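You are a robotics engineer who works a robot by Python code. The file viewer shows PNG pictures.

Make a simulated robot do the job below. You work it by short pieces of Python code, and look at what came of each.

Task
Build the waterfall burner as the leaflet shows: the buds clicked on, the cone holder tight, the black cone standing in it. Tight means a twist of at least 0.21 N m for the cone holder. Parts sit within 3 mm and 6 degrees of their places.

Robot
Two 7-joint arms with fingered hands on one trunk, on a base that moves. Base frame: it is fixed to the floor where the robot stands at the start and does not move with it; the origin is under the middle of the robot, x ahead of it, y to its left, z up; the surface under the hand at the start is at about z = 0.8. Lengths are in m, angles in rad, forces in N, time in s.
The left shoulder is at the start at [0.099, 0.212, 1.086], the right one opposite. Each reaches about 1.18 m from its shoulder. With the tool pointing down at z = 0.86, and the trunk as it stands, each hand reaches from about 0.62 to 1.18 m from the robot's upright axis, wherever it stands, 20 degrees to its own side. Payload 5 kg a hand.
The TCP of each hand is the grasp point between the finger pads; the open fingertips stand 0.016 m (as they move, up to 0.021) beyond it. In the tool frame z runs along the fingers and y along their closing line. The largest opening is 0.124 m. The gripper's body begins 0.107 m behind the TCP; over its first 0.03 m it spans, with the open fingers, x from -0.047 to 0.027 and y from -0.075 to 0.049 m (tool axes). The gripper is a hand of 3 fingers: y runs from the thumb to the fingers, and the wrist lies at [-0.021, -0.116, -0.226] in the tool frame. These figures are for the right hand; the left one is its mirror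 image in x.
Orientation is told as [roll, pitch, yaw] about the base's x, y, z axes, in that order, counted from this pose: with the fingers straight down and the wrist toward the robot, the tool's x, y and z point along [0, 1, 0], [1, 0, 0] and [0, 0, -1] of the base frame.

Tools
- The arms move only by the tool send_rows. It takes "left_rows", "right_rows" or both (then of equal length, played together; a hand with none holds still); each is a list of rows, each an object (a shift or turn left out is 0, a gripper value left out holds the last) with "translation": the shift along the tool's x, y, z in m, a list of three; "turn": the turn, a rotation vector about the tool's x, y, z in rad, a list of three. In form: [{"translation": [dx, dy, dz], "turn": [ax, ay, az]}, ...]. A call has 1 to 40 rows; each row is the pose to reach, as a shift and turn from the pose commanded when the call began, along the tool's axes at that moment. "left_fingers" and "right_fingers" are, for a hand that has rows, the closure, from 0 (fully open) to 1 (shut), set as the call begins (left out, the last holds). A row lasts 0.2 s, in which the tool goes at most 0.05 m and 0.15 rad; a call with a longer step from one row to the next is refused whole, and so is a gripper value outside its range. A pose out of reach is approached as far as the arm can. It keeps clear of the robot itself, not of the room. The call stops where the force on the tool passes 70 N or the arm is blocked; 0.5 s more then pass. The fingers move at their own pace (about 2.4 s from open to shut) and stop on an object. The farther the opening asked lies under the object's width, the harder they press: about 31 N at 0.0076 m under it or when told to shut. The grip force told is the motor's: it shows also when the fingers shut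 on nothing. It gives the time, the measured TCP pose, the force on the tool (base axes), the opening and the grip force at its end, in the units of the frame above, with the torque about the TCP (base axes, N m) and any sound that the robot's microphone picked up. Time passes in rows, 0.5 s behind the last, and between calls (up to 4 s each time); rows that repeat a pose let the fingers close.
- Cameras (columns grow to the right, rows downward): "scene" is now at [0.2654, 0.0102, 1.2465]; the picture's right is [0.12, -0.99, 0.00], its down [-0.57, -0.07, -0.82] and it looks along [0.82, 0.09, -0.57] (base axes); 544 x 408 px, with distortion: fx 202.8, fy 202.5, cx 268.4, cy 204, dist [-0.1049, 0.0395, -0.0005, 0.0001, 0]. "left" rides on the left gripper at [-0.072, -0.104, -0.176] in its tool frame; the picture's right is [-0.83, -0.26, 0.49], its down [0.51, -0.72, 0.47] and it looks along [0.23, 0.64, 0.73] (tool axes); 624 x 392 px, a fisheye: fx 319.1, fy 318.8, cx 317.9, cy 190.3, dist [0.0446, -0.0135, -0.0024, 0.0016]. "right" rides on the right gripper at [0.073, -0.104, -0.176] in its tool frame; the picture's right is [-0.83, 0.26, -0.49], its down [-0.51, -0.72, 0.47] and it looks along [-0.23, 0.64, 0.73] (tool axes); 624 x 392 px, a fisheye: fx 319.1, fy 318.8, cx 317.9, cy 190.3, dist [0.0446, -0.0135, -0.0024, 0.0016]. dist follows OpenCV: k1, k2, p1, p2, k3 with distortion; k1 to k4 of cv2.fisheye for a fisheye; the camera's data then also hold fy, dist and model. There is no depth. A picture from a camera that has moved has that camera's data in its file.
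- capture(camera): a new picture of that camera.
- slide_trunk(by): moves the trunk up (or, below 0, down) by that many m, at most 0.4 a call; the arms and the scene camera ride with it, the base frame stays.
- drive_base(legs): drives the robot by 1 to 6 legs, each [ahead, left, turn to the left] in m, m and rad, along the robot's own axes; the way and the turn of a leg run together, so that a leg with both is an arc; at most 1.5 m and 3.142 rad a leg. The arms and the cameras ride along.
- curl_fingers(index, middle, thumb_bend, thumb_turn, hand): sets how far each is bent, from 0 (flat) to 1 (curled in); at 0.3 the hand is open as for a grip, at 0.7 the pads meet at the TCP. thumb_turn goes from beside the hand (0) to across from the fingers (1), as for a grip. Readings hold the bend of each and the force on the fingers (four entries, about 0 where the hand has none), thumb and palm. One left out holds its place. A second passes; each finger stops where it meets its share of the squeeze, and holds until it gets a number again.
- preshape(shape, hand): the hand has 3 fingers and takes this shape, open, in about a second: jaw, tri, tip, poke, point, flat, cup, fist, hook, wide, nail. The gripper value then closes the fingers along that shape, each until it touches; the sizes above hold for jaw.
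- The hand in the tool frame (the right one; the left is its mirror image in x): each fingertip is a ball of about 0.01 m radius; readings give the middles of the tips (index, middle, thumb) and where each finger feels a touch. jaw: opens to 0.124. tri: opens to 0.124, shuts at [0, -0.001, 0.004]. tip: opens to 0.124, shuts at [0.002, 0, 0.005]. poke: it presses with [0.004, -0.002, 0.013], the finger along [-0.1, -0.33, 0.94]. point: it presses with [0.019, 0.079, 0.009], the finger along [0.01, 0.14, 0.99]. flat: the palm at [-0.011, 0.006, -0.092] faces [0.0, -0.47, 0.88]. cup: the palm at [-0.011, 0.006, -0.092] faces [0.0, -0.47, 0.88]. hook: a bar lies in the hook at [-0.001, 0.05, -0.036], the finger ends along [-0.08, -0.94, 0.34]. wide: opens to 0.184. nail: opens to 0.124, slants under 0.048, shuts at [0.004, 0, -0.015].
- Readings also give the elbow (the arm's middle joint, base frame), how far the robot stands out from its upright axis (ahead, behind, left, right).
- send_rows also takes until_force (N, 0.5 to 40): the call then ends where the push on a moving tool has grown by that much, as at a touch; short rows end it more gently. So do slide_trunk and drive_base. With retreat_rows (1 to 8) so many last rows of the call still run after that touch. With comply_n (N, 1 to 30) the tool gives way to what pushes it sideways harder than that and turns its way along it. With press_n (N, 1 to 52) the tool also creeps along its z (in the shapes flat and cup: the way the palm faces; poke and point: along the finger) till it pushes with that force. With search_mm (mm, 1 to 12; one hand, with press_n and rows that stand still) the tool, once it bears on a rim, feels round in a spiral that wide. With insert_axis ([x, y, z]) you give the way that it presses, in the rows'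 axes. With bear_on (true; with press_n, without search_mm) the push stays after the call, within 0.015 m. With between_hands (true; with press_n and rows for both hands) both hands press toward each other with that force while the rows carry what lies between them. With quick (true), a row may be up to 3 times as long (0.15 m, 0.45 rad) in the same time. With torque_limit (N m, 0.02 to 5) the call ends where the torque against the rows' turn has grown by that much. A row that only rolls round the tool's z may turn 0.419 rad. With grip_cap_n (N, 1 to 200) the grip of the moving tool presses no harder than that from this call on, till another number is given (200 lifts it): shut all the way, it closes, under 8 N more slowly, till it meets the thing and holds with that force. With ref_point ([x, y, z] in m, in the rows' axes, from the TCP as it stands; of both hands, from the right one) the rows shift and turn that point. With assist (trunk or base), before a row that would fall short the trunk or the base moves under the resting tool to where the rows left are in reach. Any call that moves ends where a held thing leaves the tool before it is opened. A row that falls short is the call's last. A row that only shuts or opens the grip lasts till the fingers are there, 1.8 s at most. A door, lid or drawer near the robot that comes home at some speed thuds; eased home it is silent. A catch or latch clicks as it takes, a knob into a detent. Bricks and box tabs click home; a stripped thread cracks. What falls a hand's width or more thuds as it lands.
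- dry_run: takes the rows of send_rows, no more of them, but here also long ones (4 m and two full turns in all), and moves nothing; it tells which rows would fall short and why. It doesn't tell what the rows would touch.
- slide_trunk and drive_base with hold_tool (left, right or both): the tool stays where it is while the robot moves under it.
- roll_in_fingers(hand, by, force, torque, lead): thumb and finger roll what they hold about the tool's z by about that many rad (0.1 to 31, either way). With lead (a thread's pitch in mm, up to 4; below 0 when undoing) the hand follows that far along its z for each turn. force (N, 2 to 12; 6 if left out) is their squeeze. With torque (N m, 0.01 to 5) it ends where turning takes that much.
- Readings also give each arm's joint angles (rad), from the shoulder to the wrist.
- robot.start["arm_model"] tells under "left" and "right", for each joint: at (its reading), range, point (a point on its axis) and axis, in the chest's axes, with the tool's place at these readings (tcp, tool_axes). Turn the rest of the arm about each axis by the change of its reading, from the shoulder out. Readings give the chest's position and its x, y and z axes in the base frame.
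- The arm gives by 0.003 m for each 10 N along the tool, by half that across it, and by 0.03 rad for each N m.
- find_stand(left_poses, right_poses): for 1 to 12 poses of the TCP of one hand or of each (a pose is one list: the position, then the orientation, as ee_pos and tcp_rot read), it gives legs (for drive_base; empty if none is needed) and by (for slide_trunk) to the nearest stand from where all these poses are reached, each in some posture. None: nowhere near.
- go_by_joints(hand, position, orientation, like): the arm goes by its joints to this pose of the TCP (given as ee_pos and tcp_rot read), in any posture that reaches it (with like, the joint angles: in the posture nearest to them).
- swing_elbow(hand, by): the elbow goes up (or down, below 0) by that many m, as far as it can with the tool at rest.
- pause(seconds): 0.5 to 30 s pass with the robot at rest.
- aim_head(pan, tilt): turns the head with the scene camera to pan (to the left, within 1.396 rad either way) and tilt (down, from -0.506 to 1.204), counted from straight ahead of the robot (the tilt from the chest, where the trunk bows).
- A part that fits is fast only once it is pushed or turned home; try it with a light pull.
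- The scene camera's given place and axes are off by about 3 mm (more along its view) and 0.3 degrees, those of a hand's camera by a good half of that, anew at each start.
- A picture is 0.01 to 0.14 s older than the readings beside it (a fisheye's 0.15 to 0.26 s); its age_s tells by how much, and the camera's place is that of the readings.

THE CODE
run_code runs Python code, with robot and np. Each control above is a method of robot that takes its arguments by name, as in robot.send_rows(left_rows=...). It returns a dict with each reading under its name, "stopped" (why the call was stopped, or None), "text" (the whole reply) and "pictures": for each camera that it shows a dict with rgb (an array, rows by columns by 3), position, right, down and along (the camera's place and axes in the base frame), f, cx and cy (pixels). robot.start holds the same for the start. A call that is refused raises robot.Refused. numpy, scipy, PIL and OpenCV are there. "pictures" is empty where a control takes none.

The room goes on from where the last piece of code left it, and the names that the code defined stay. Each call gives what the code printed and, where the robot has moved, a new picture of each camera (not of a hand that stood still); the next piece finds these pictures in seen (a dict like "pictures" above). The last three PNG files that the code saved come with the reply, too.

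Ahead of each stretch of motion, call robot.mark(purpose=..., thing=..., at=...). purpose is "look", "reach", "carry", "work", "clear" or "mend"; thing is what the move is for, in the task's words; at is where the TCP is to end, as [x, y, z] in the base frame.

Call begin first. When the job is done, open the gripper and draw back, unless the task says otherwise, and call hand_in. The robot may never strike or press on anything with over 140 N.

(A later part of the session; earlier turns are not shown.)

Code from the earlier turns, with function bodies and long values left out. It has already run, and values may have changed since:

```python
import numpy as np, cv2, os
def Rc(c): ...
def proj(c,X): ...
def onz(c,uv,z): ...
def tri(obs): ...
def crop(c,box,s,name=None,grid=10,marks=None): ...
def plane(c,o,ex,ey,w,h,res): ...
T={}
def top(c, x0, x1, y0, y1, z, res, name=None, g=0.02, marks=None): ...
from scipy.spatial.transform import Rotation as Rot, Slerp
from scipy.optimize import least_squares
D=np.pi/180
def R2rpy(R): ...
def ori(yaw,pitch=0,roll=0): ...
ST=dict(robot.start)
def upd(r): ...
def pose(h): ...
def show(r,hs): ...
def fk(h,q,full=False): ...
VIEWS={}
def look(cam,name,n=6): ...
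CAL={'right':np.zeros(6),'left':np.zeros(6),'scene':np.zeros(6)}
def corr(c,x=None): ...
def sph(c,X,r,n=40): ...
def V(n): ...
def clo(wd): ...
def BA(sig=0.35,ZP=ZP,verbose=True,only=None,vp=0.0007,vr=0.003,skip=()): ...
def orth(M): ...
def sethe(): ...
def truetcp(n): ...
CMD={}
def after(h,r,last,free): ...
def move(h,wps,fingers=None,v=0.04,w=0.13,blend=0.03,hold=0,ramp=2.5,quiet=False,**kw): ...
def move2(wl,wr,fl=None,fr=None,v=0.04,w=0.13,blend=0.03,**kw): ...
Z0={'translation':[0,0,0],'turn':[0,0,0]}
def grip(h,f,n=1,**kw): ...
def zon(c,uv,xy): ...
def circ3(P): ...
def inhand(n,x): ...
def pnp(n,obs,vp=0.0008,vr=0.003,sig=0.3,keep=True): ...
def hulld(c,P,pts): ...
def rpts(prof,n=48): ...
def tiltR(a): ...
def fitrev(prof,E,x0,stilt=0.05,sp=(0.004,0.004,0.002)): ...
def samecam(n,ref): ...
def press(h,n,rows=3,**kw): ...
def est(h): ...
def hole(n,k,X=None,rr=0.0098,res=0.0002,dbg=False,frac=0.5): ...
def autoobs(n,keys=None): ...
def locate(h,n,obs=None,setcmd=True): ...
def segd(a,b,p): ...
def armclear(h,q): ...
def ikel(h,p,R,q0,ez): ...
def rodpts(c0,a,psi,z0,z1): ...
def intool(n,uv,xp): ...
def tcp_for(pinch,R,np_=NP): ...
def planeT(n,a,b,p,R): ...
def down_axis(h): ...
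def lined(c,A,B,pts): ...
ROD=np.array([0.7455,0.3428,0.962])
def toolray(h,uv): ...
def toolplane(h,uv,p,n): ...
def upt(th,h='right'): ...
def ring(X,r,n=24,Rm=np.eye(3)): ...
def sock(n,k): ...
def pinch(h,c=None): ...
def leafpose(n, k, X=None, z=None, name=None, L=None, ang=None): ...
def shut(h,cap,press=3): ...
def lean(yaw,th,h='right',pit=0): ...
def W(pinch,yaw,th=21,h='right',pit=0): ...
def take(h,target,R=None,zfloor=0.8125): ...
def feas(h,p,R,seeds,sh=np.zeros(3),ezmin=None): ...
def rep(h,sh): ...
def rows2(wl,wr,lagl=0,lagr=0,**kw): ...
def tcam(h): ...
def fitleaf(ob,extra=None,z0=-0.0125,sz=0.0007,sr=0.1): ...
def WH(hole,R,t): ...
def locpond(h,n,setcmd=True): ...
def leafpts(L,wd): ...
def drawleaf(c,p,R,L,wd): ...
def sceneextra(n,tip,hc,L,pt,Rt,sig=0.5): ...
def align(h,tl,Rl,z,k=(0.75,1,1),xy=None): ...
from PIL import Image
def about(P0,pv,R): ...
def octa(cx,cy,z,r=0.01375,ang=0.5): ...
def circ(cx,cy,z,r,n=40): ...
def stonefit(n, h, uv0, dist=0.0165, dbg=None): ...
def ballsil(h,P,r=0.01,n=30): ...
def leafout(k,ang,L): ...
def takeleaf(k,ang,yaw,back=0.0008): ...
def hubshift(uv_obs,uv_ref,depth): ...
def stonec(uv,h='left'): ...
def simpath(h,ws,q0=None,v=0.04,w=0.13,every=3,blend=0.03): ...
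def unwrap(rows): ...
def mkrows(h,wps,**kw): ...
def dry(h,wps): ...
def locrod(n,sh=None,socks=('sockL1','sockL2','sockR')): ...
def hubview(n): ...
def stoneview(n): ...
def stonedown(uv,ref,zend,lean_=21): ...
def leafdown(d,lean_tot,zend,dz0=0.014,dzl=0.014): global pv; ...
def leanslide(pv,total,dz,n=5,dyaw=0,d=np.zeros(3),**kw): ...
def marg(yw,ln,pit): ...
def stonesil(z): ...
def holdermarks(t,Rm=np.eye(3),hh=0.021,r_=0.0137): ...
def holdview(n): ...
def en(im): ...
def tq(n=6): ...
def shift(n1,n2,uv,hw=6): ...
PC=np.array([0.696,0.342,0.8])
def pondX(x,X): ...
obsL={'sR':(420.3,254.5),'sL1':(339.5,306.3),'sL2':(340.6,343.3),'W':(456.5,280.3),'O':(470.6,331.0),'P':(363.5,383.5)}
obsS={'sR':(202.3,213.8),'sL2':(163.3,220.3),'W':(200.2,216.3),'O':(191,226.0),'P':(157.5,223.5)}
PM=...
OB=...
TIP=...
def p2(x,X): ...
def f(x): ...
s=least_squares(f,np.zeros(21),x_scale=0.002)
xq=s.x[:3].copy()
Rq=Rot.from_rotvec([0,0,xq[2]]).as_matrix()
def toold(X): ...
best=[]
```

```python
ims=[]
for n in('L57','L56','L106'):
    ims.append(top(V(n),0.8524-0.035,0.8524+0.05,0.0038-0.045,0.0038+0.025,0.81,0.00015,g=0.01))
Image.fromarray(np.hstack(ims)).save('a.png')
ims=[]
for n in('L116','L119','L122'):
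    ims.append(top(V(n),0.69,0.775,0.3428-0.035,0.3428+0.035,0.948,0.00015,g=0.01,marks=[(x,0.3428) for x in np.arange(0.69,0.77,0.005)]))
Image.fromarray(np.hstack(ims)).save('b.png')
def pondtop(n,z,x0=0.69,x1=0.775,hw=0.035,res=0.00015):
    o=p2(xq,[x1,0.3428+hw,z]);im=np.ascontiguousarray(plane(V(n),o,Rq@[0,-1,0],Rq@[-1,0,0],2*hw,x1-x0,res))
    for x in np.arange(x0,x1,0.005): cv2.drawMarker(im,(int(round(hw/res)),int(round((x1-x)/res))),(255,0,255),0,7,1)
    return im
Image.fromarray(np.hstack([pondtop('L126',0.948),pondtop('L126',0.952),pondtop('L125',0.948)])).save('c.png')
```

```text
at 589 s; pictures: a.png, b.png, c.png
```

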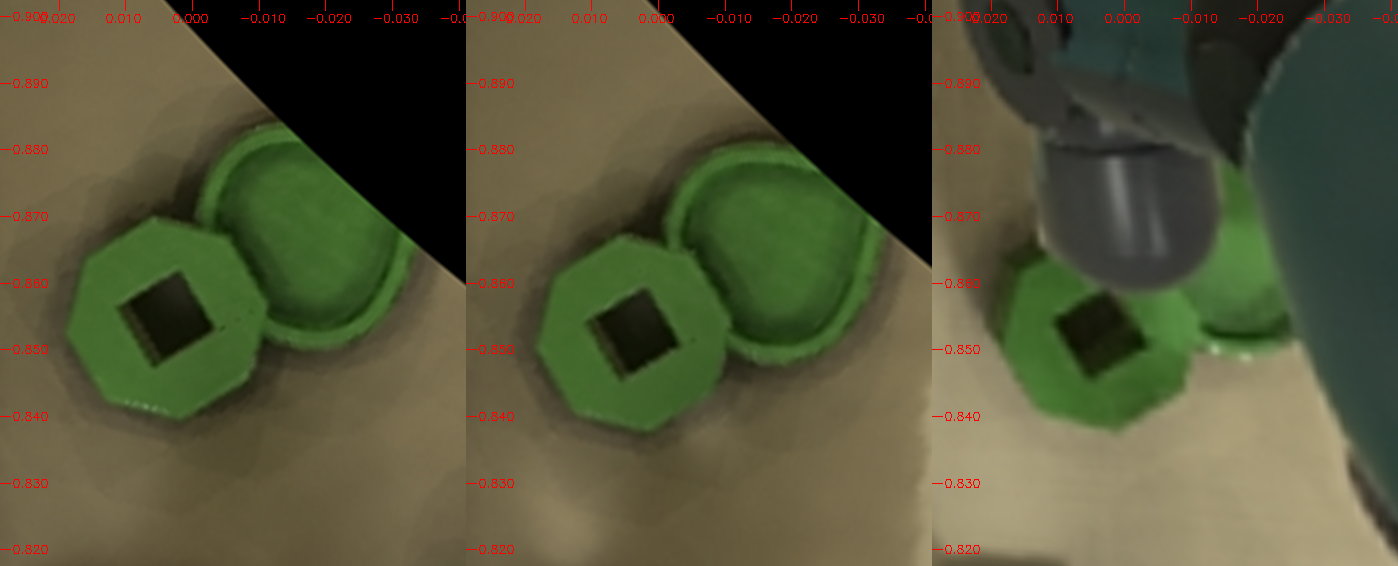

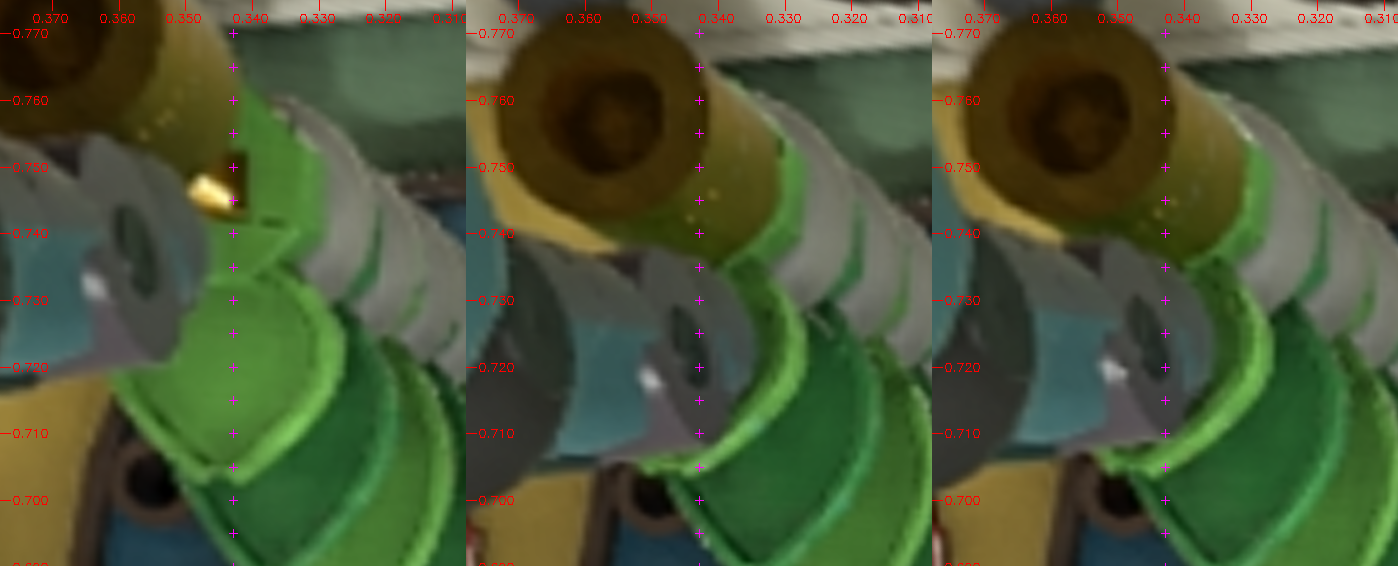

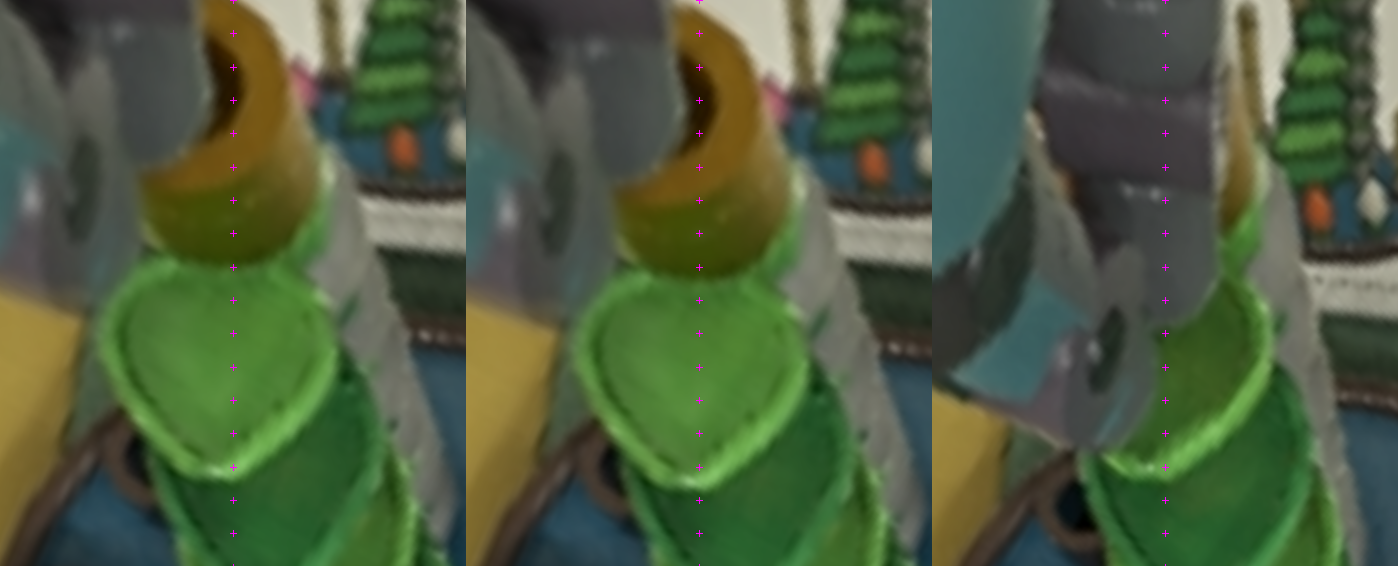

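```python
H=p2(xq,PM['H'])
robot.mark(purpose='mend',thing='cone holder',at=[H[0],H[1],1.005])
r=upd(robot.preshape(shape='tri',hand='left'));show(r,['left'])
r=move('left',[(np.array([H[0],H[1],1.005]),ori(-18))],fingers=clo(0.046),v=0.01,w=0.08,ramp=1.5,hold=1)
look('left','L127',8); look('scene','S29',8); VIEWS['S29']['dx']=np.zeros(6)
crop(V('L127'),(280,200,520,392),5,'a.png',grid=20)
```

```text
left pos [0.7459, 0.3447, 1.0162] rpy [-0.2  0.1  5.4] F [0.6, -0.2, 1.1] T [0.03, -0.02, -0.01] w 0.1159 gf 0.0
  tips [[-0.0109, 0.0659, 0.0064], [0.0112, 0.0645, 0.0068], [0.0005, -0.0707, 0.0032]] ff [0.0, 0.1, 0.0, 0.0, 0.0, 0.1] q [2.328, 1.18, -1.372, 1.969, 1.243, -1.426, 0.878] el [0.3114, 0.6418, 1.1185]
   t: 590.4 | stopped: None
left pos [0.7678, 0.3492, 1.0047] rpy [  0.2   0.  -18.4] F [0.0, 0.2, 0.7] T [-0.02, 0.03, 0.03] w 0.0433 gf 0.0
  tips [[-0.0117, 0.0283, 0.0038], [0.0136, 0.0295, 0.0038], [-0.0007, -0.03, 0.003]] ff [0.0, 0.0, 0.0, 0.1, 0.0, 0.0] q [2.281, 1.185, -1.354, 1.84, 1.456, -1.236, 0.358] el [0.3111, 0.6411, 1.1091]
   t: 592.6 | left joints allow a turn about the tool's z of: [2.967, -2.967] | stopped: None
   cmd [0.7681 0.3485 1.005 ]
at 593 s; pictures: scene, left, a.png
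```

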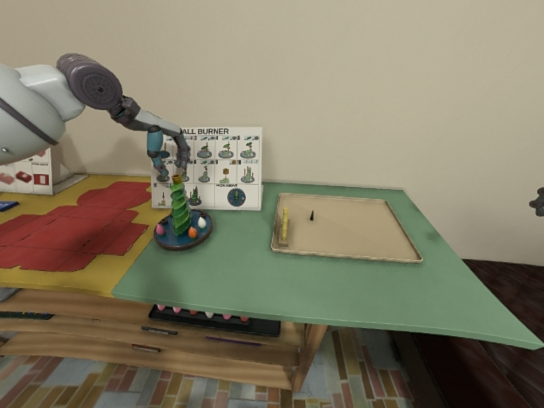

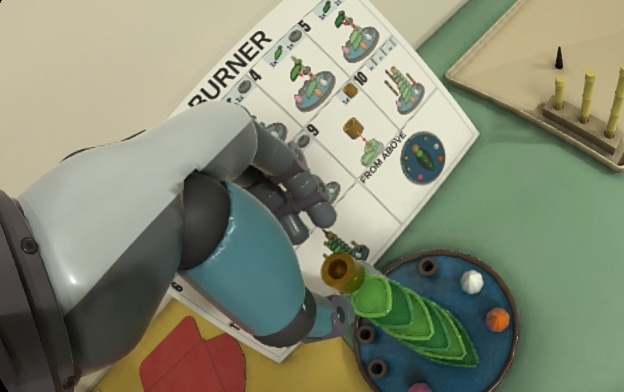

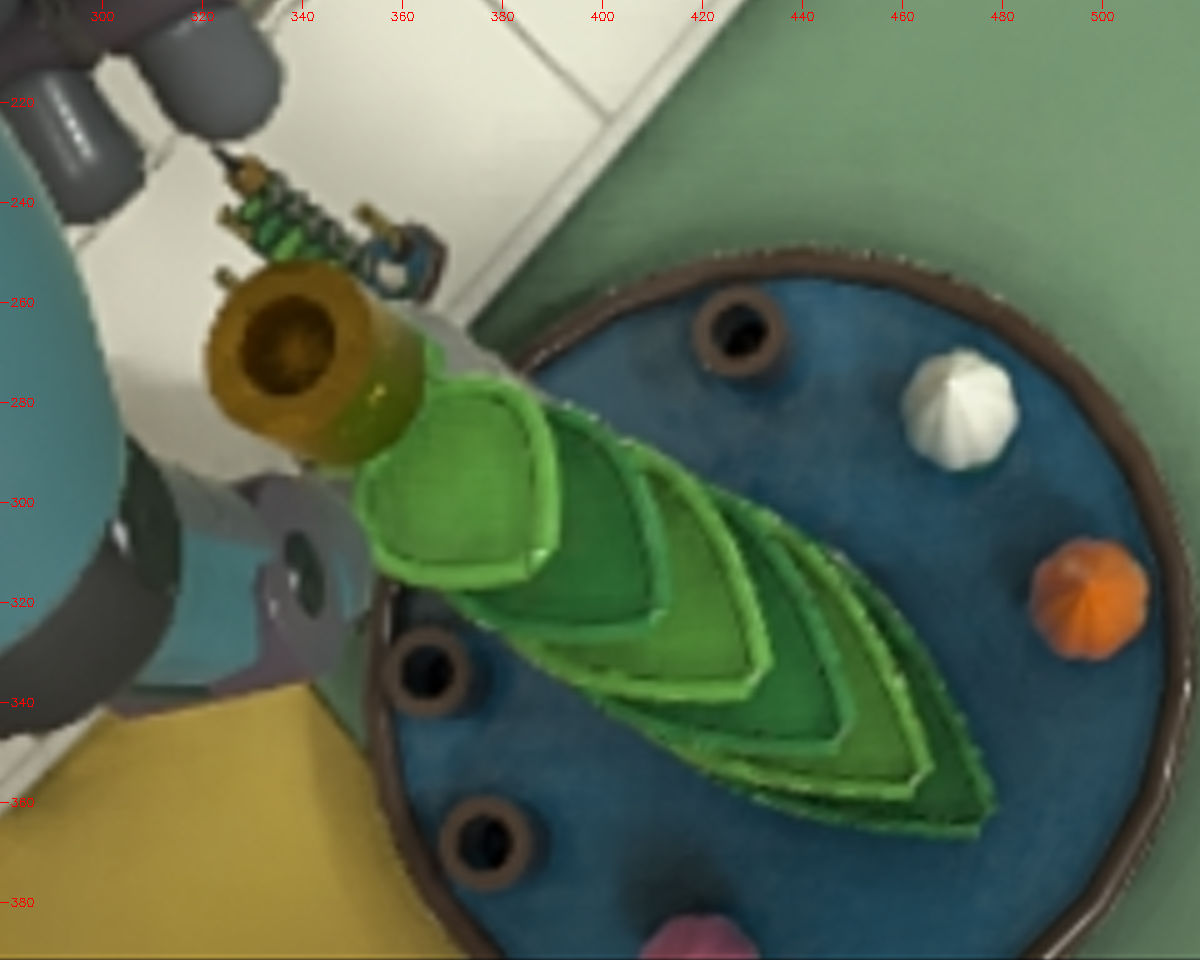

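```python
T0={k:T[k].copy() for k in('sockR','sockL1','sockL2')}
KM={'sR':'sockR','sL1':'sockL1','sL2':'sockL2'}
for k,kk in KM.items(): T[kk]=p2(xq,PM[k])
ob={k:sock('L127',kk) for k,kk in KM.items()};print(ob)
OB['L127']={k:v[0] for k,v in ob.items()};OB['L127'].update(W=(469.3,279),O=(497,317.5),H=(337.2,268.6))
for k in('sR','sL2'):
    o=sock('L126',KM[k]);print(k,o);OB['L126'][k]=o[0]
s=least_squares(f,np.zeros(27),x_scale=0.002);xq=s.x[:3].copy();print(xq[:2].round(4),xq[2]/D,s.fun.round(1))
for i,n in enumerate(OB): VIEWS[n]['dx']=s.x[3+6*i:9+6*i]
Rq=Rot.from_rotvec([0,0,xq[2]]).as_matrix()
for k,kk in KM.items(): T[kk]=p2(xq,PM[k]);print(kk,T[kk].round(4))
H=p2(xq,PM['H']);print('H',H.round(4),'direct',onz(V('L127'),np.array([337.2,268.6]),0.9755).round(4))
print('true',truetcp('L127')[0].round(4),'est',est('left')[0].round(4))
Image.fromarray(np.hstack([pondtop('L127',0.947),pondtop('L127',0.954),pondtop('L127',0.9755)])).save('a.png')
crop(V('L127'),(310,240,420,335),11,'b.png',grid=10,marks=proj(V('L127'),np.vstack([circ(H[0],H[1],0.9755,0.01375,30),circ(H[0],H[1],0.9755,0.008,20),circ(H[0],H[1],0.954,0.01375,30)])))
for i,(uv,z) in enumerate(zip([(476.8,364),(464,356.5),(449,346.5),(431.8,336),(411.5,324),(388,313)],[0.8341,0.8565,0.879,0.9015,0.924,0.947])):
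    o=toold(onz(V('L127'),np.array(uv),z));d=o[:2]-ROD[:2];print(i+1,o.round(4),round(np.hypot(*d),4),round(np.degrees(np.arctan2(-d[1],-d[0])),1))
```

```text
{'sR': (array([427.44810163, 265.77802575]), 120), 'sL1': (array([364.97627049, 334.03837983]), 120), 'sL2': (array([376.48967005, 368.26528618]), 121)}
sR (array([430.19460811, 267.58491436]), 119)
sL2 (array([349.29752012, 338.80374114]), 114)
[ 0.0235 -0.0031] 10.332951456064256 [-0.4  2.2  0.6 -0.3  0.4  0.8 -0.3 -1.1  1.1 -0.6 -1.4 -0.9 -0.1 -0.2
  0.6  0.6  0.1  0.   0.   0.7 -0.7 -0.6 -0.3 -0.3 -0.6  0.8  1.7 -0.4
  0.4  0.6  0.5  0.2 -0.3 -0.1 -0.4  0.1  0.7 -1.8 -0.   1.8 -0.5  1.6
  0.3  0.2 -0.2 -1.7 -0.1  0.2 -0.2  0.3  0.3 -0.5  0.6  2.9 -0.5 -0.6
 -0.7 -0.5  1.4 -3.2 -0.5 -0.2 -0.2  1.2  0.1 -0.1  0.  -0.5 -0.1  0.8]
sockR [0.7718 0.2932 0.8296]
sockL1 [0.7655 0.3973 0.8296]
sockL2 [0.726  0.4112 0.8295]
H [0.7681 0.3485 0.9755] direct [0.7683 0.3483 0.9755]
true [0.7673 0.3489 1.0057] est [0.7677 0.3487 1.0039]
1 [0.6323 0.3427 0.8341] 0.1132 0.1
2 [0.6458 0.343  0.8565] 0.0997 -0.1
3 [0.6604 0.3427 0.879 ] 0.0851 0.1
4 [0.6747 0.3431 0.9015] 0.0708 -0.2
5 [0.6895 0.344  0.924 ] 0.056 -1.2
6 [0.7031 0.3468 0.947 ] 0.0426 -5.4
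at 593 s; pictures: a.png, b.png
```

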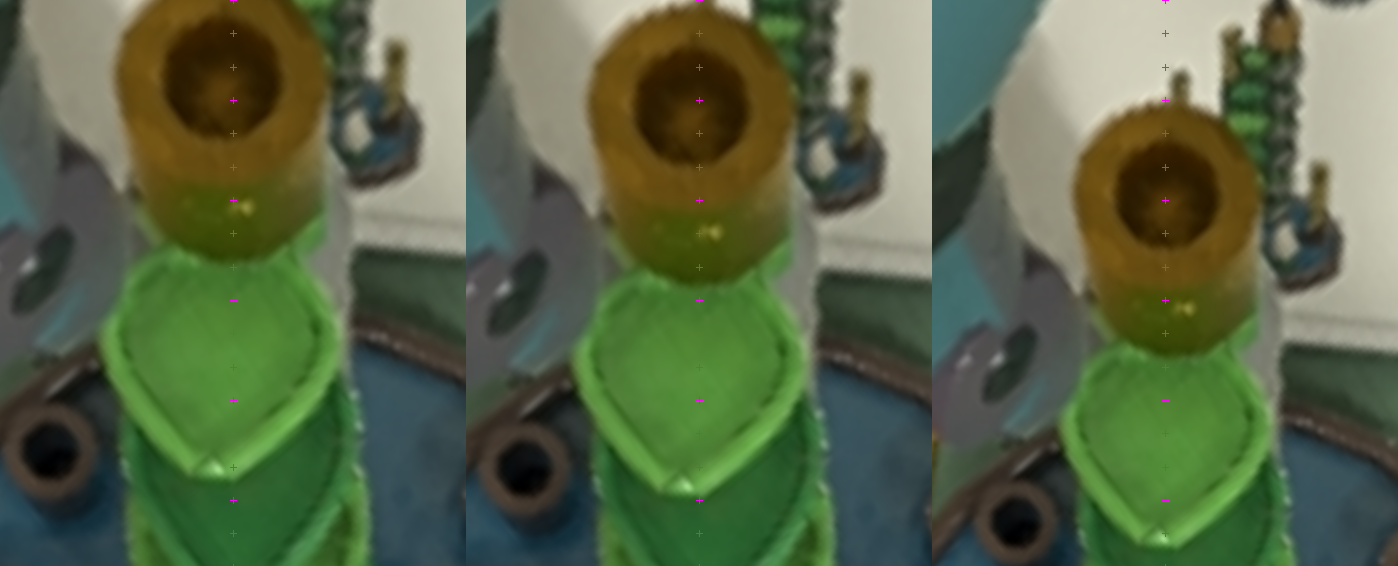

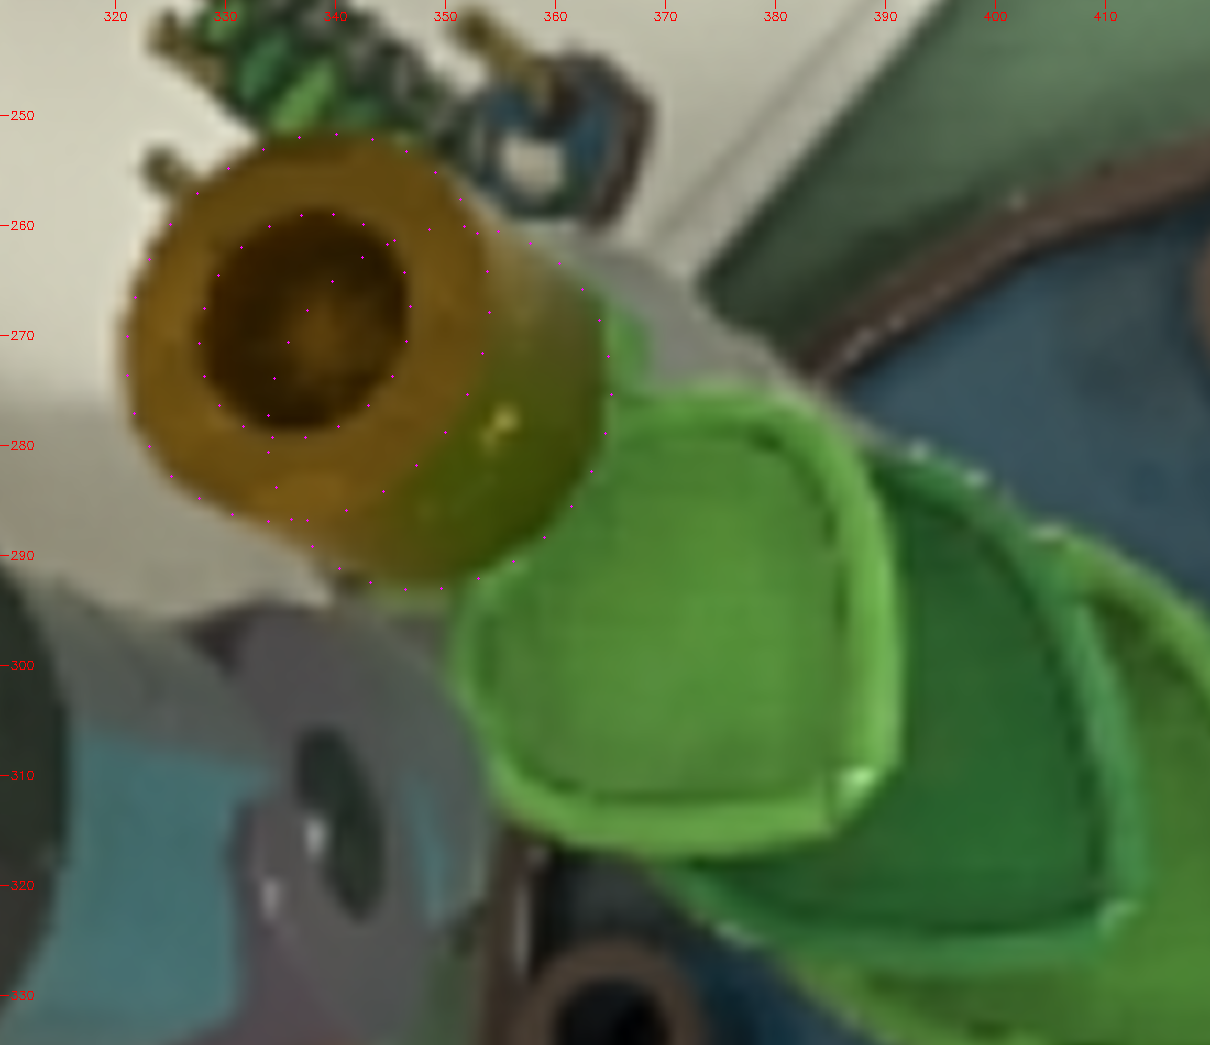

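```python
robot.mark(purpose='mend',thing='cone holder',at=[0.7666,0.3485,0.972])
r=move('left',[(np.array([0.7666,0.3485,0.99]),ori(-18)),(np.array([0.7666,0.3485,0.972]),ori(-18))],v=0.005,ramp=1.5,blend=0.004,until_force=3)
if r['stopped'] is None:
    r=grip('left',1.0,n=4,grip_cap_n=22)
look('left','L128',8)
crop(V('L128'),(280,200,520,392),5,'a.png',grid=20)
```

```text
left pos [0.7671, 0.3499, 0.9706] rpy [  0.2   0.1 -18.4] F [0.1, 0.2, 0.0] T [0.0, 0.01, -0.02] w 0.0447 gf 0.1
  tips [[-0.012, 0.0331, 0.0048], [0.0117, 0.033, 0.005], [0.0003, -0.0336, 0.0029]] ff [0.0, 0.1, 0.0, 0.1, 0.1, 0.1] q [2.231, 1.201, -1.361, 1.864, 1.421, -1.187, 0.37] el [0.3041, 0.6436, 1.1]
   t: 594.9 | left joints allow a turn about the tool's z of: [3.142, -2.793] | stopped: None
   cmd [0.7666 0.3485 0.972 ]
left pos [0.7674, 0.3499, 0.9703] rpy [  0.2   0.  -18.4] F [1.3, 1.2, -0.7] T [-0.02, -0.03, -0.01] w 0.0203 gf 15.6
  tips [[-0.0127, 0.0203, 0.005], [0.0135, 0.0189, 0.005], [0.0002, -0.0189, 0.003]] ff [6.7, 8.7, 0.0, 0.0, 13.5, 0.0] q [2.229, 1.201, -1.361, 1.864, 1.421, -1.185, 0.37] el [0.3041, 0.6436, 1.1]
   t: 597.2 | left_mean force: [0.98, 0.05, 0.09] | left_touch: [[-0.0078, 0.0158, 0.0057], [0.0085, 0.0133, 0.0051], [-0.0003, -0.0105, 0.0033]] | right_mean force: [-0.04, 0.13, -0.18] | left joints allow a turn about the tool's z of: [3.142, -2.793] | stopped: None
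at 597 s; pictures: scene, left, a.png
```

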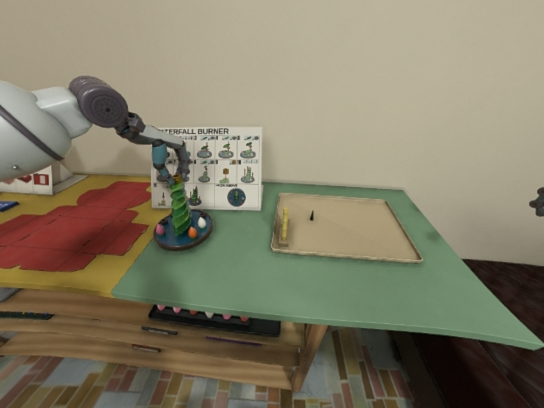

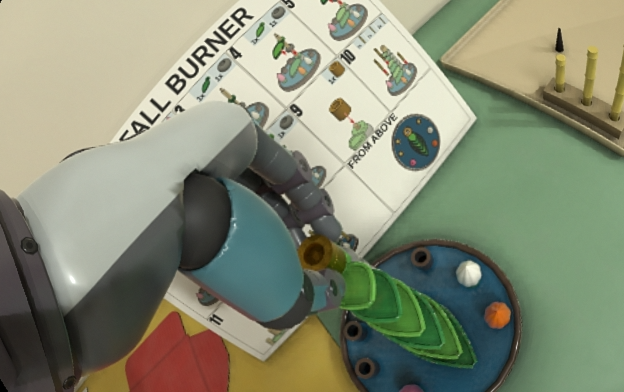

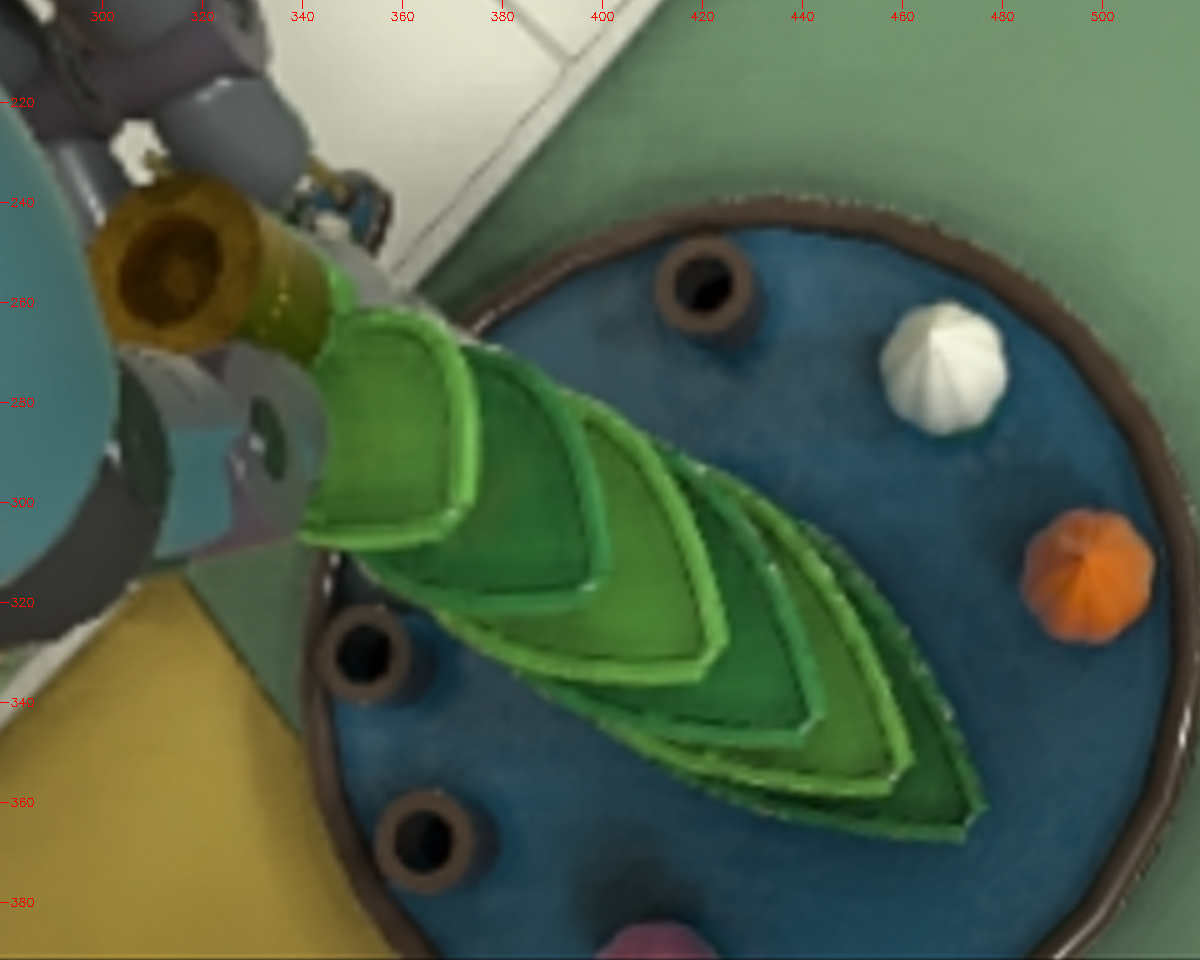

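```python
robot.mark(purpose='work',thing='cone holder',at=[0.7666,0.3485,0.972])
rows=[{'translation':[0,0,0.0006*min(1,i/3)],'turn':[0,0,0.016*i]} for i in range(1,19)]
r=upd(robot.send_rows(left_rows=rows,torque_limit=0.27,ref_point=[0.0003,0.002,0]))
r1=dict(r)
r=upd(robot.send_rows(left_rows=[Z0]*2,left_fingers=clo(0.046)))
show(r1,['left']);show(r,['left'])
pm,Rm=pose('left');pf,Rf=fk('left',ST['left_joint angles']);CMD['left']=((pm+pf)/2,orth(Rm+Rf))
look('left','L129',8); look('scene','S30',8); VIEWS['S30']['dx']=np.zeros(6)
for k,uv in {'pink':(160,229),'or':(192,232),'wh':(201,222),'leafl':(236,196)}.items(): print(k,shift('S29','S30',uv).round(2))
crop(V('L129'),(280,200,520,392),5,'a.png',grid=20)
```

```text
left pos [0.7687, 0.3493, 0.972] rpy [  0.   -0.1 -34.4] F [2.0, 2.5, 0.2] T [0.05, -0.04, 0.16] w 0.0206 gf 21.4
  tips [[-0.0127, 0.0194, 0.004], [0.0127, 0.0182, 0.0045], [-0.0005, -0.0189, 0.0028]] ff [9.6, 15.3, 0.1, 0.0, 19.3, 0.1] q [2.231, 1.194, -1.36, 1.78, 1.634, -1.152, -0.009] el [0.3089, 0.6435, 1.0927]
   t: 601.7 | left_touch: [[-0.0089, 0.014, 0.004], [0.008, 0.0125, 0.0057], [-0.0008, -0.011, 0.0029]] | left joints allow a turn about the tool's z of: [2.793, -3.142] | stopped: None
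left pos [0.768, 0.3485, 0.9712] rpy [ -0.1   0.  -34.8] F [0.5, 0.4, 0.7] T [-0.01, -0.01, -0.01] w 0.0468 gf 0.0
  tips [[-0.0113, 0.0325, 0.0053], [0.0122, 0.0331, 0.0048], [-0.0005, -0.0348, 0.0041]] ff [0.0, 0.0, 0.0, 0.0, 0.1, 0.0] q [2.231, 1.194, -1.358, 1.78, 1.639, -1.154, -0.014] el [0.3083, 0.642, 1.095]
   t: 603.3 | left_mean force: [1.06, 1.01, -0.71] | right_mean force: [-0.14, 0.12, -0.01] | left joints allow a turn about the tool's z of: [2.793, -3.142] | stopped: None
pink [-0.37 -0.45]
or [-0.18 -0.43]
wh [-0.25 -0.3 ]
leafl [-0.09 -0.38]
at 603 s; pictures: scene, left, a.png
```

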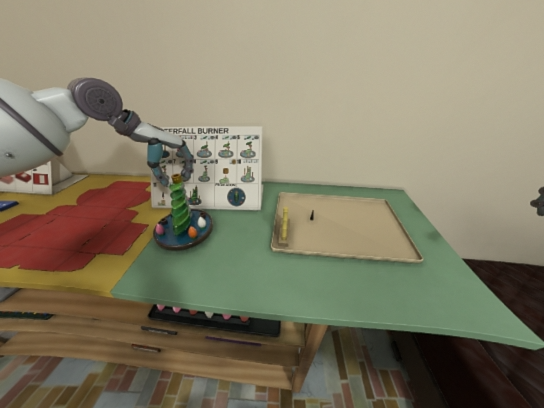

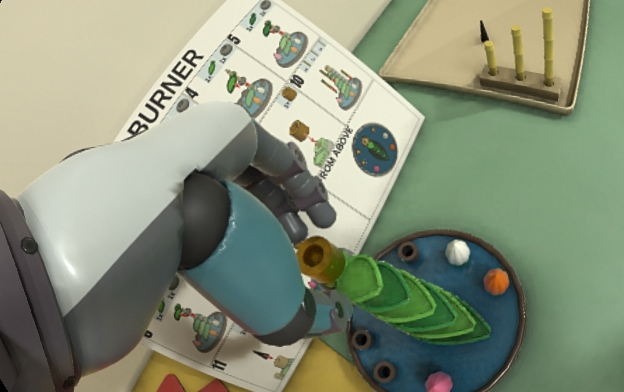

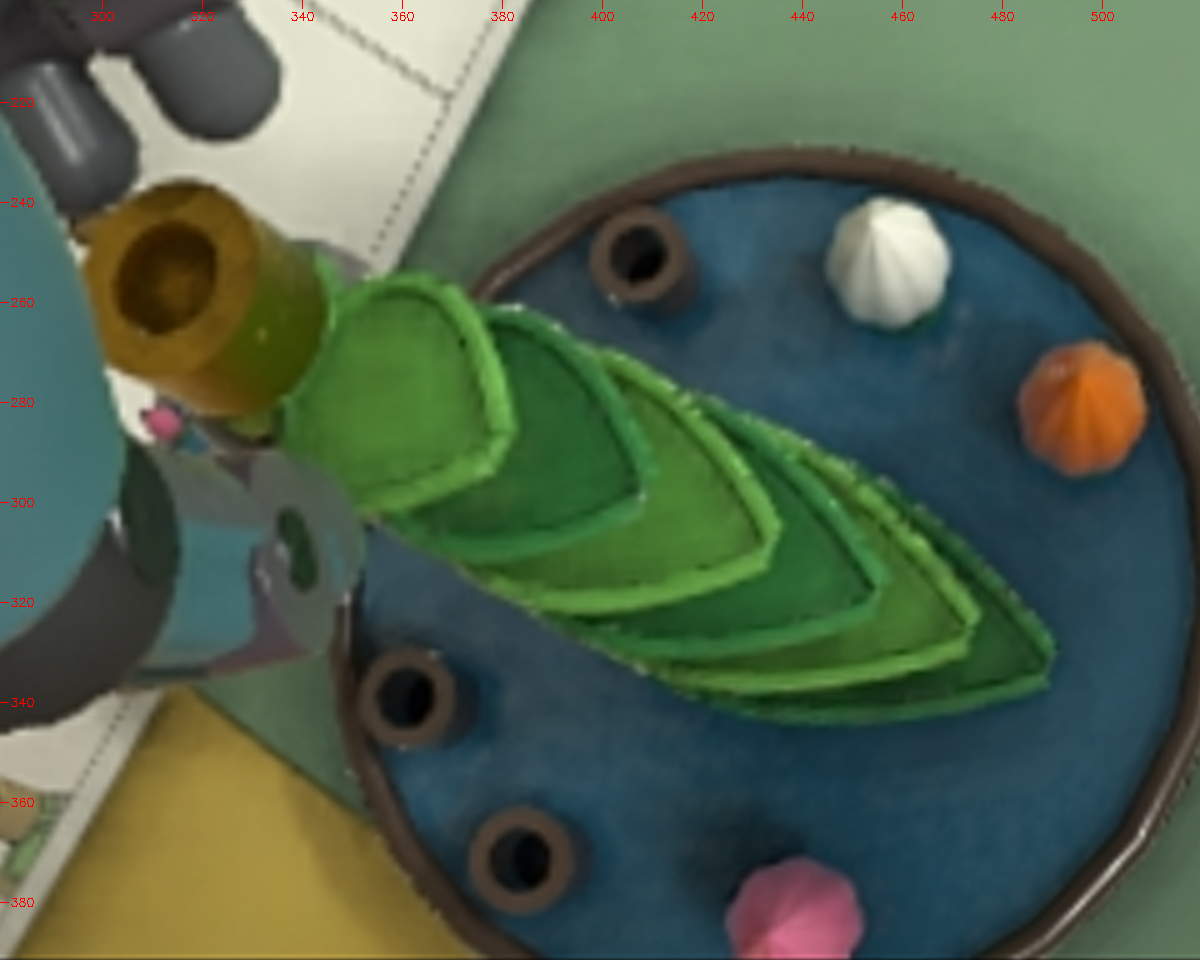

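```python
from scipy.ndimage import map_coordinates, gaussian_filter1d
def polar(n,C,z,rs,N=360):
    c=V(n);a=np.arange(N)*2*np.pi/N
    P=np.stack([C[0]+rs[:,None]*np.cos(a),C[1]+rs[:,None]*np.sin(a),np.full((len(rs),N),z)],-1);u=proj(c,P)
    im=c['rgb'].astype(float)
    return np.stack([map_coordinates(im[...,k],[u[...,1],u[...,0]],order=3) for k in range(3)],-1)
def cupedge(n,uv,z=0.9755):
    C=onz(V(n),np.array(uv,float),z);rs=np.arange(0.005,0.0112,0.0001);a=np.arange(360)*D
    for it in range(3):
        g=polar(n,C,z,rs)[...,:2].sum(-1);inn=g[5:12].mean(0);out=g[-8:].mean(0)
        t=np.clip((g-inn)/(out-inn+1e-6),0,1)[12:-8];r=rs[12]+(1-t).sum(0)*0.0001
        w=np.clip(out-inn,0,40)
        A=np.c_[np.ones(360),np.cos(a),np.sin(a),np.cos(2*a),np.sin(2*a)];x=np.linalg.lstsq(A*w[:,None],r*w,rcond=None)[0];C=C+[x[1],x[2],0]
    e=(r-A@x)*w/w.mean();F=np.fft.rfft(e)/180
    return C,x[0],F,e
UV={'L121':(321.3,256.5),'L122':(321.3,256.5),'L123':(322.8,256),'L127':(337.2,268.6),'L128':(313.6,253.5),'L129':(313,255)}
ims=[]
for n,uv in UV.items():
    C,r0,F,e=cupedge(n,uv)
    print(n,C.round(4),round(r0,5),{k:(round(abs(F[k])*1e6),round((-np.angle(F[k])/k/D)%(360/k),1)) for k in(6,8,10,12,16)})
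    ims.append(en(top(V(n),C[0]-0.017,C[0]+0.017,C[1]-0.017,C[1]+0.017,0.9755,0.00008,g=1))[:420,:420])
Image.fromarray(np.vstack([np.hstack(ims[:3]),np.hstack(ims[3:])])).save('a.png')
```

```text
L121 [0.7463 0.3411 0.9755] 0.00758 {6: (86, np.float64(6.7)), 8: (38, np.float64(37.5)), 10: (24, np.float64(9.5)), 12: (49, np.float64(17.4)), 16: (17, np.float64(6.5))}
L122 [0.746  0.3412 0.9755] 0.00756 {6: (47, np.float64(4.0)), 8: (20, np.float64(5.4)), 10: (22, np.float64(13.2)), 12: (23, np.float64(18.4)), 16: (27, np.float64(12.1))}
L123 [0.7451 0.3406 0.9755] 0.00736 {6: (344, np.float64(12.6)), 8: (348, np.float64(6.4)), 10: (98, np.float64(15.1)), 12: (84, np.float64(11.4)), 16: (69, np.float64(14.4))}
L127 [0.7683 0.3484 0.9755] 0.00796 {6: (86, np.float64(15.3)), 8: (18, np.float64(10.9)), 10: (8, np.float64(20.0)), 12: (9, np.float64(12.9)), 16: (22, np.float64(6.0))}
L128 [0.7679 0.3498 0.9755] 0.00791 {6: (144, np.float64(9.4)), 8: (117, np.float64(32.8)), 10: (131, np.float64(22.8)), 12: (46, np.float64(14.0)), 16: (35, np.float64(21.4))}
L129 [0.7679 0.349  0.9755] 0.00789 {6: (74, np.float64(3.8)), 8: (38, np.float64(18.8)), 10: (37, np.float64(7.8)), 12: (10, np.float64(22.6)), 16: (10, np.float64(22.4))}
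at 603 s; pictures: a.png
```

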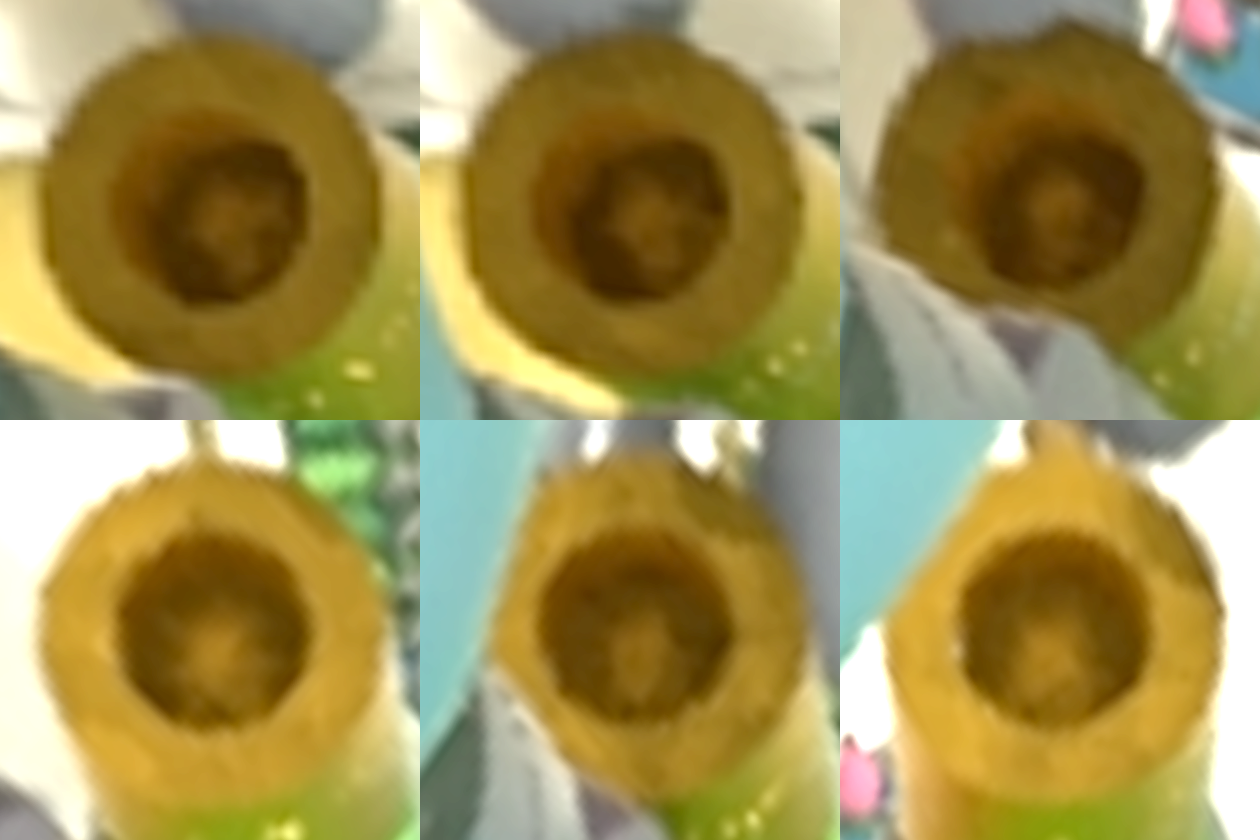

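```python
look('left','L129b',30)
def ring(n,uv):
    C=cupedge(n,uv)[0];rs=np.arange(0.0088,0.0128,0.0002)
    g=np.log(polar(n,C,0.9755,rs)[...,:2].sum(-1));return g-gaussian_filter1d(g,12,axis=1,mode='wrap')
UV['L129b']=UV['L129']
G={n:ring(n,UV[n]) for n in UV}
im=np.vstack([np.vstack([G[n],np.full((2,360),1)]) for n in G]);im=np.clip(128+im*1800,0,255).astype(np.uint8)
Image.fromarray(cv2.resize(im,None,fx=4,fy=6,interpolation=cv2.INTER_LINEAR)).save('a.png')
def xc(a,b):
    a=np.clip(a,-.03,.03);b=np.clip(b,-.03,.03);sh=np.arange(-60,61);c=[np.corrcoef(np.roll(a,s_,1).ravel(),b.ravel())[0,1] for s_ in sh];j=np.argsort(c)[::-1][:4];return [(int(sh[i]),round(c[i],2)) for i in j]
for a,b in[('L121','L122'),('L122','L123'),('L127','L128'),('L127','L129b'),('L128','L129b'),('L129','L129b'),('L122','L127')]: print(a,b,xc(G[a],G[b]))
```

```text
L121 L122 [(0, np.float64(0.36)), (-1, np.float64(0.36)), (1, np.float64(0.36)), (-2, np.float64(0.34))]
L122 L123 [(-4, np.float64(0.16)), (-5, np.float64(0.16)), (-3, np.float64(0.16)), (60, np.float64(0.15))]
L127 L128 [(0, np.float64(0.24)), (1, np.float64(0.24)), (-1, np.float64(0.24)), (2, np.float64(0.24))]
L127 L129b [(51, np.float64(0.29)), (52, np.float64(0.29)), (50, np.float64(0.29)), (-55, np.float64(0.28))]
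L128 L129b [(-18, np.float64(0.5)), (-17, np.float64(0.49)), (-19, np.float64(0.48)), (-16, np.float64(0.48))]
L129 L129b [(0, np.float64(0.99)), (-1, np.float64(0.97)), (1, np.float64(0.96)), (-2, np.float64(0.9))]
L122 L127 [(-32, np.float64(0.28)), (-31, np.float64(0.28)), (-33, np.float64(0.27)), (-30, np.float64(0.27))]
at 603 s; pictures: a.png
```

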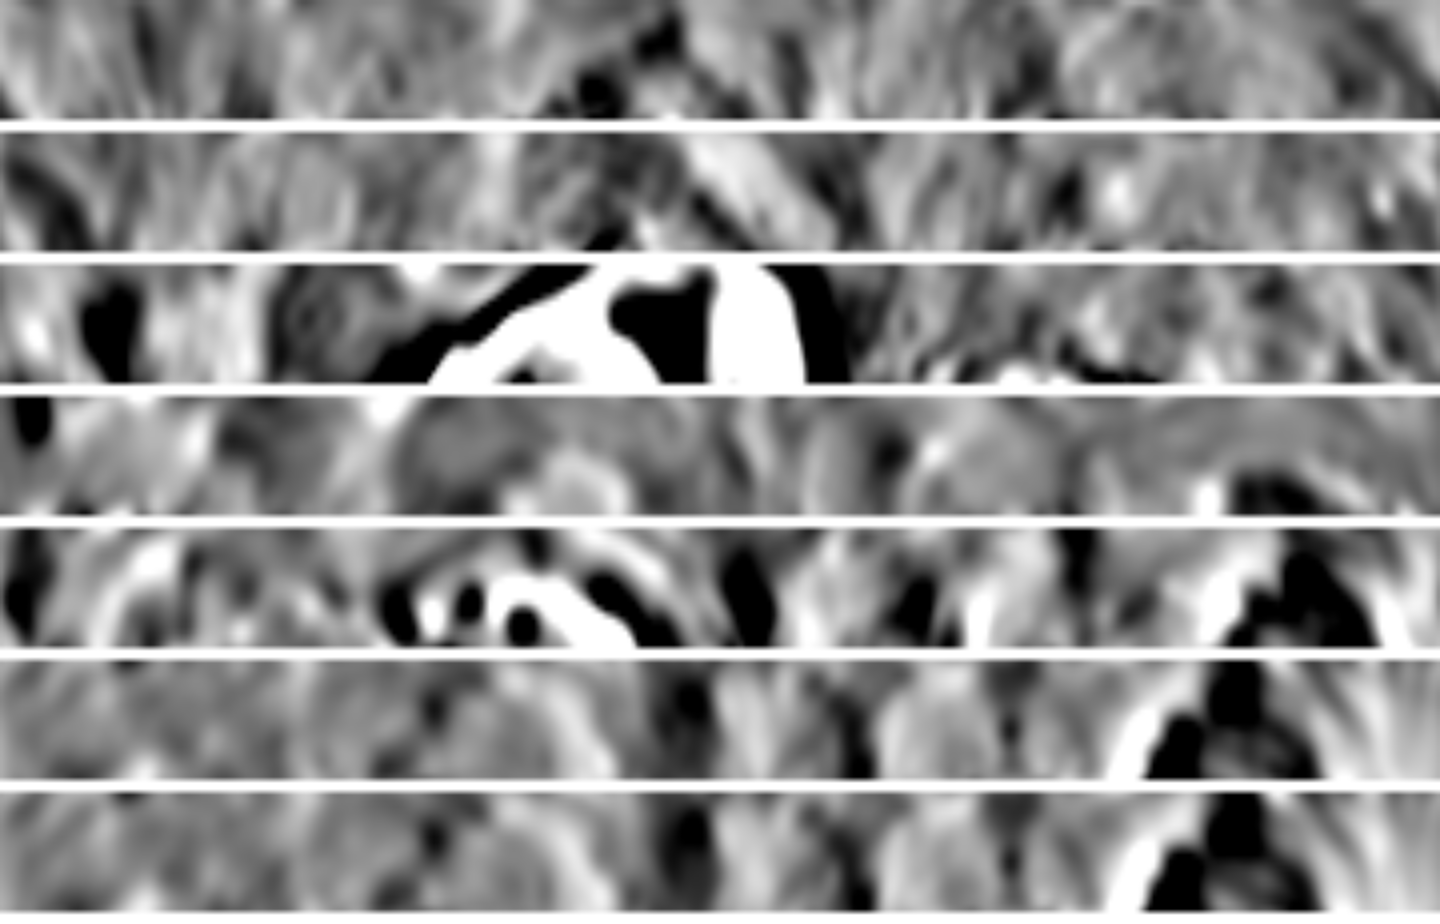

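```python
robot.mark(purpose='work',thing='cone holder',at=[0.7666,0.3485,0.972])
pt,Rt=truetcp('L129');print(pt.round(4),CMD['left'][0].round(4))
Hc=CMD['left'][0]+CMD['left'][1]@np.array([0.0003,0.002,0]);Hc=np.array([0.7685,0.3483,0.9722])
Rn=ori(-5)
r=move('left',[(Hc-Rn@np.array([0.0003,0.002,0]),Rn)],fingers=clo(0.038),w=0.12,ramp=1.5)
r=grip('left',1.0,n=4,grip_cap_n=35)
look('left','L130',4)
crop(V('L130'),(280,200,520,392),5,'a.png',grid=20)
```

```text
[0.7669 0.3489 0.9713] [0.7673 0.3484 0.9716]
left pos [0.7677, 0.3498, 0.9713] rpy [ 0.3 -0.1 -4.8] F [0.2, -0.3, 0.1] T [0.02, -0.01, -0.04] w 0.0359 gf 0.1
  tips [[-0.0125, 0.0274, 0.0049], [0.012, 0.0295, 0.0052], [-0.0001, -0.03, 0.0043]] ff [0.0, 0.1, 0.0, 0.0, 0.0, 0.1] q [2.241, 1.187, -1.382, 1.915, 1.267, -1.264, 0.674] el [0.3084, 0.6404, 1.1026]
   t: 605.0 | left joints allow a turn about the tool's z of: [3.316, -2.618] | stopped: None
   cmd [0.7665 0.3482 0.9722]
left pos [0.7672, 0.349, 0.9706] rpy [ 0.2  0.  -5. ] F [2.9, 1.1, -0.3] T [-0.04, -0.04, -0.01] w 0.0178 gf 30.9
  tips [[-0.013, 0.0199, 0.0051], [0.0117, 0.0194, 0.0048], [0.0003, -0.0183, 0.0024]] ff [15.4, 18.2, 0.0, 0.0, 26.8, 0.0] q [2.239, 1.189, -1.384, 1.915, 1.265, -1.26, 0.668] el [0.307, 0.6446, 1.104]
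   t: 607.0 | left_mean force: [1.38, 0.33, -0.15] | left_touch: [[-0.0083, 0.0153, 0.006], [0.008, 0.0135, 0.0052], [-0.0011, -0.0107, 0.0034]] | right_mean force: [-0.01, -0.05, -0.1] | left joints allow a turn about the tool's z of: [3.316, -2.618] | stopped: None
at 607 s; pictures: scene, left, a.png
```

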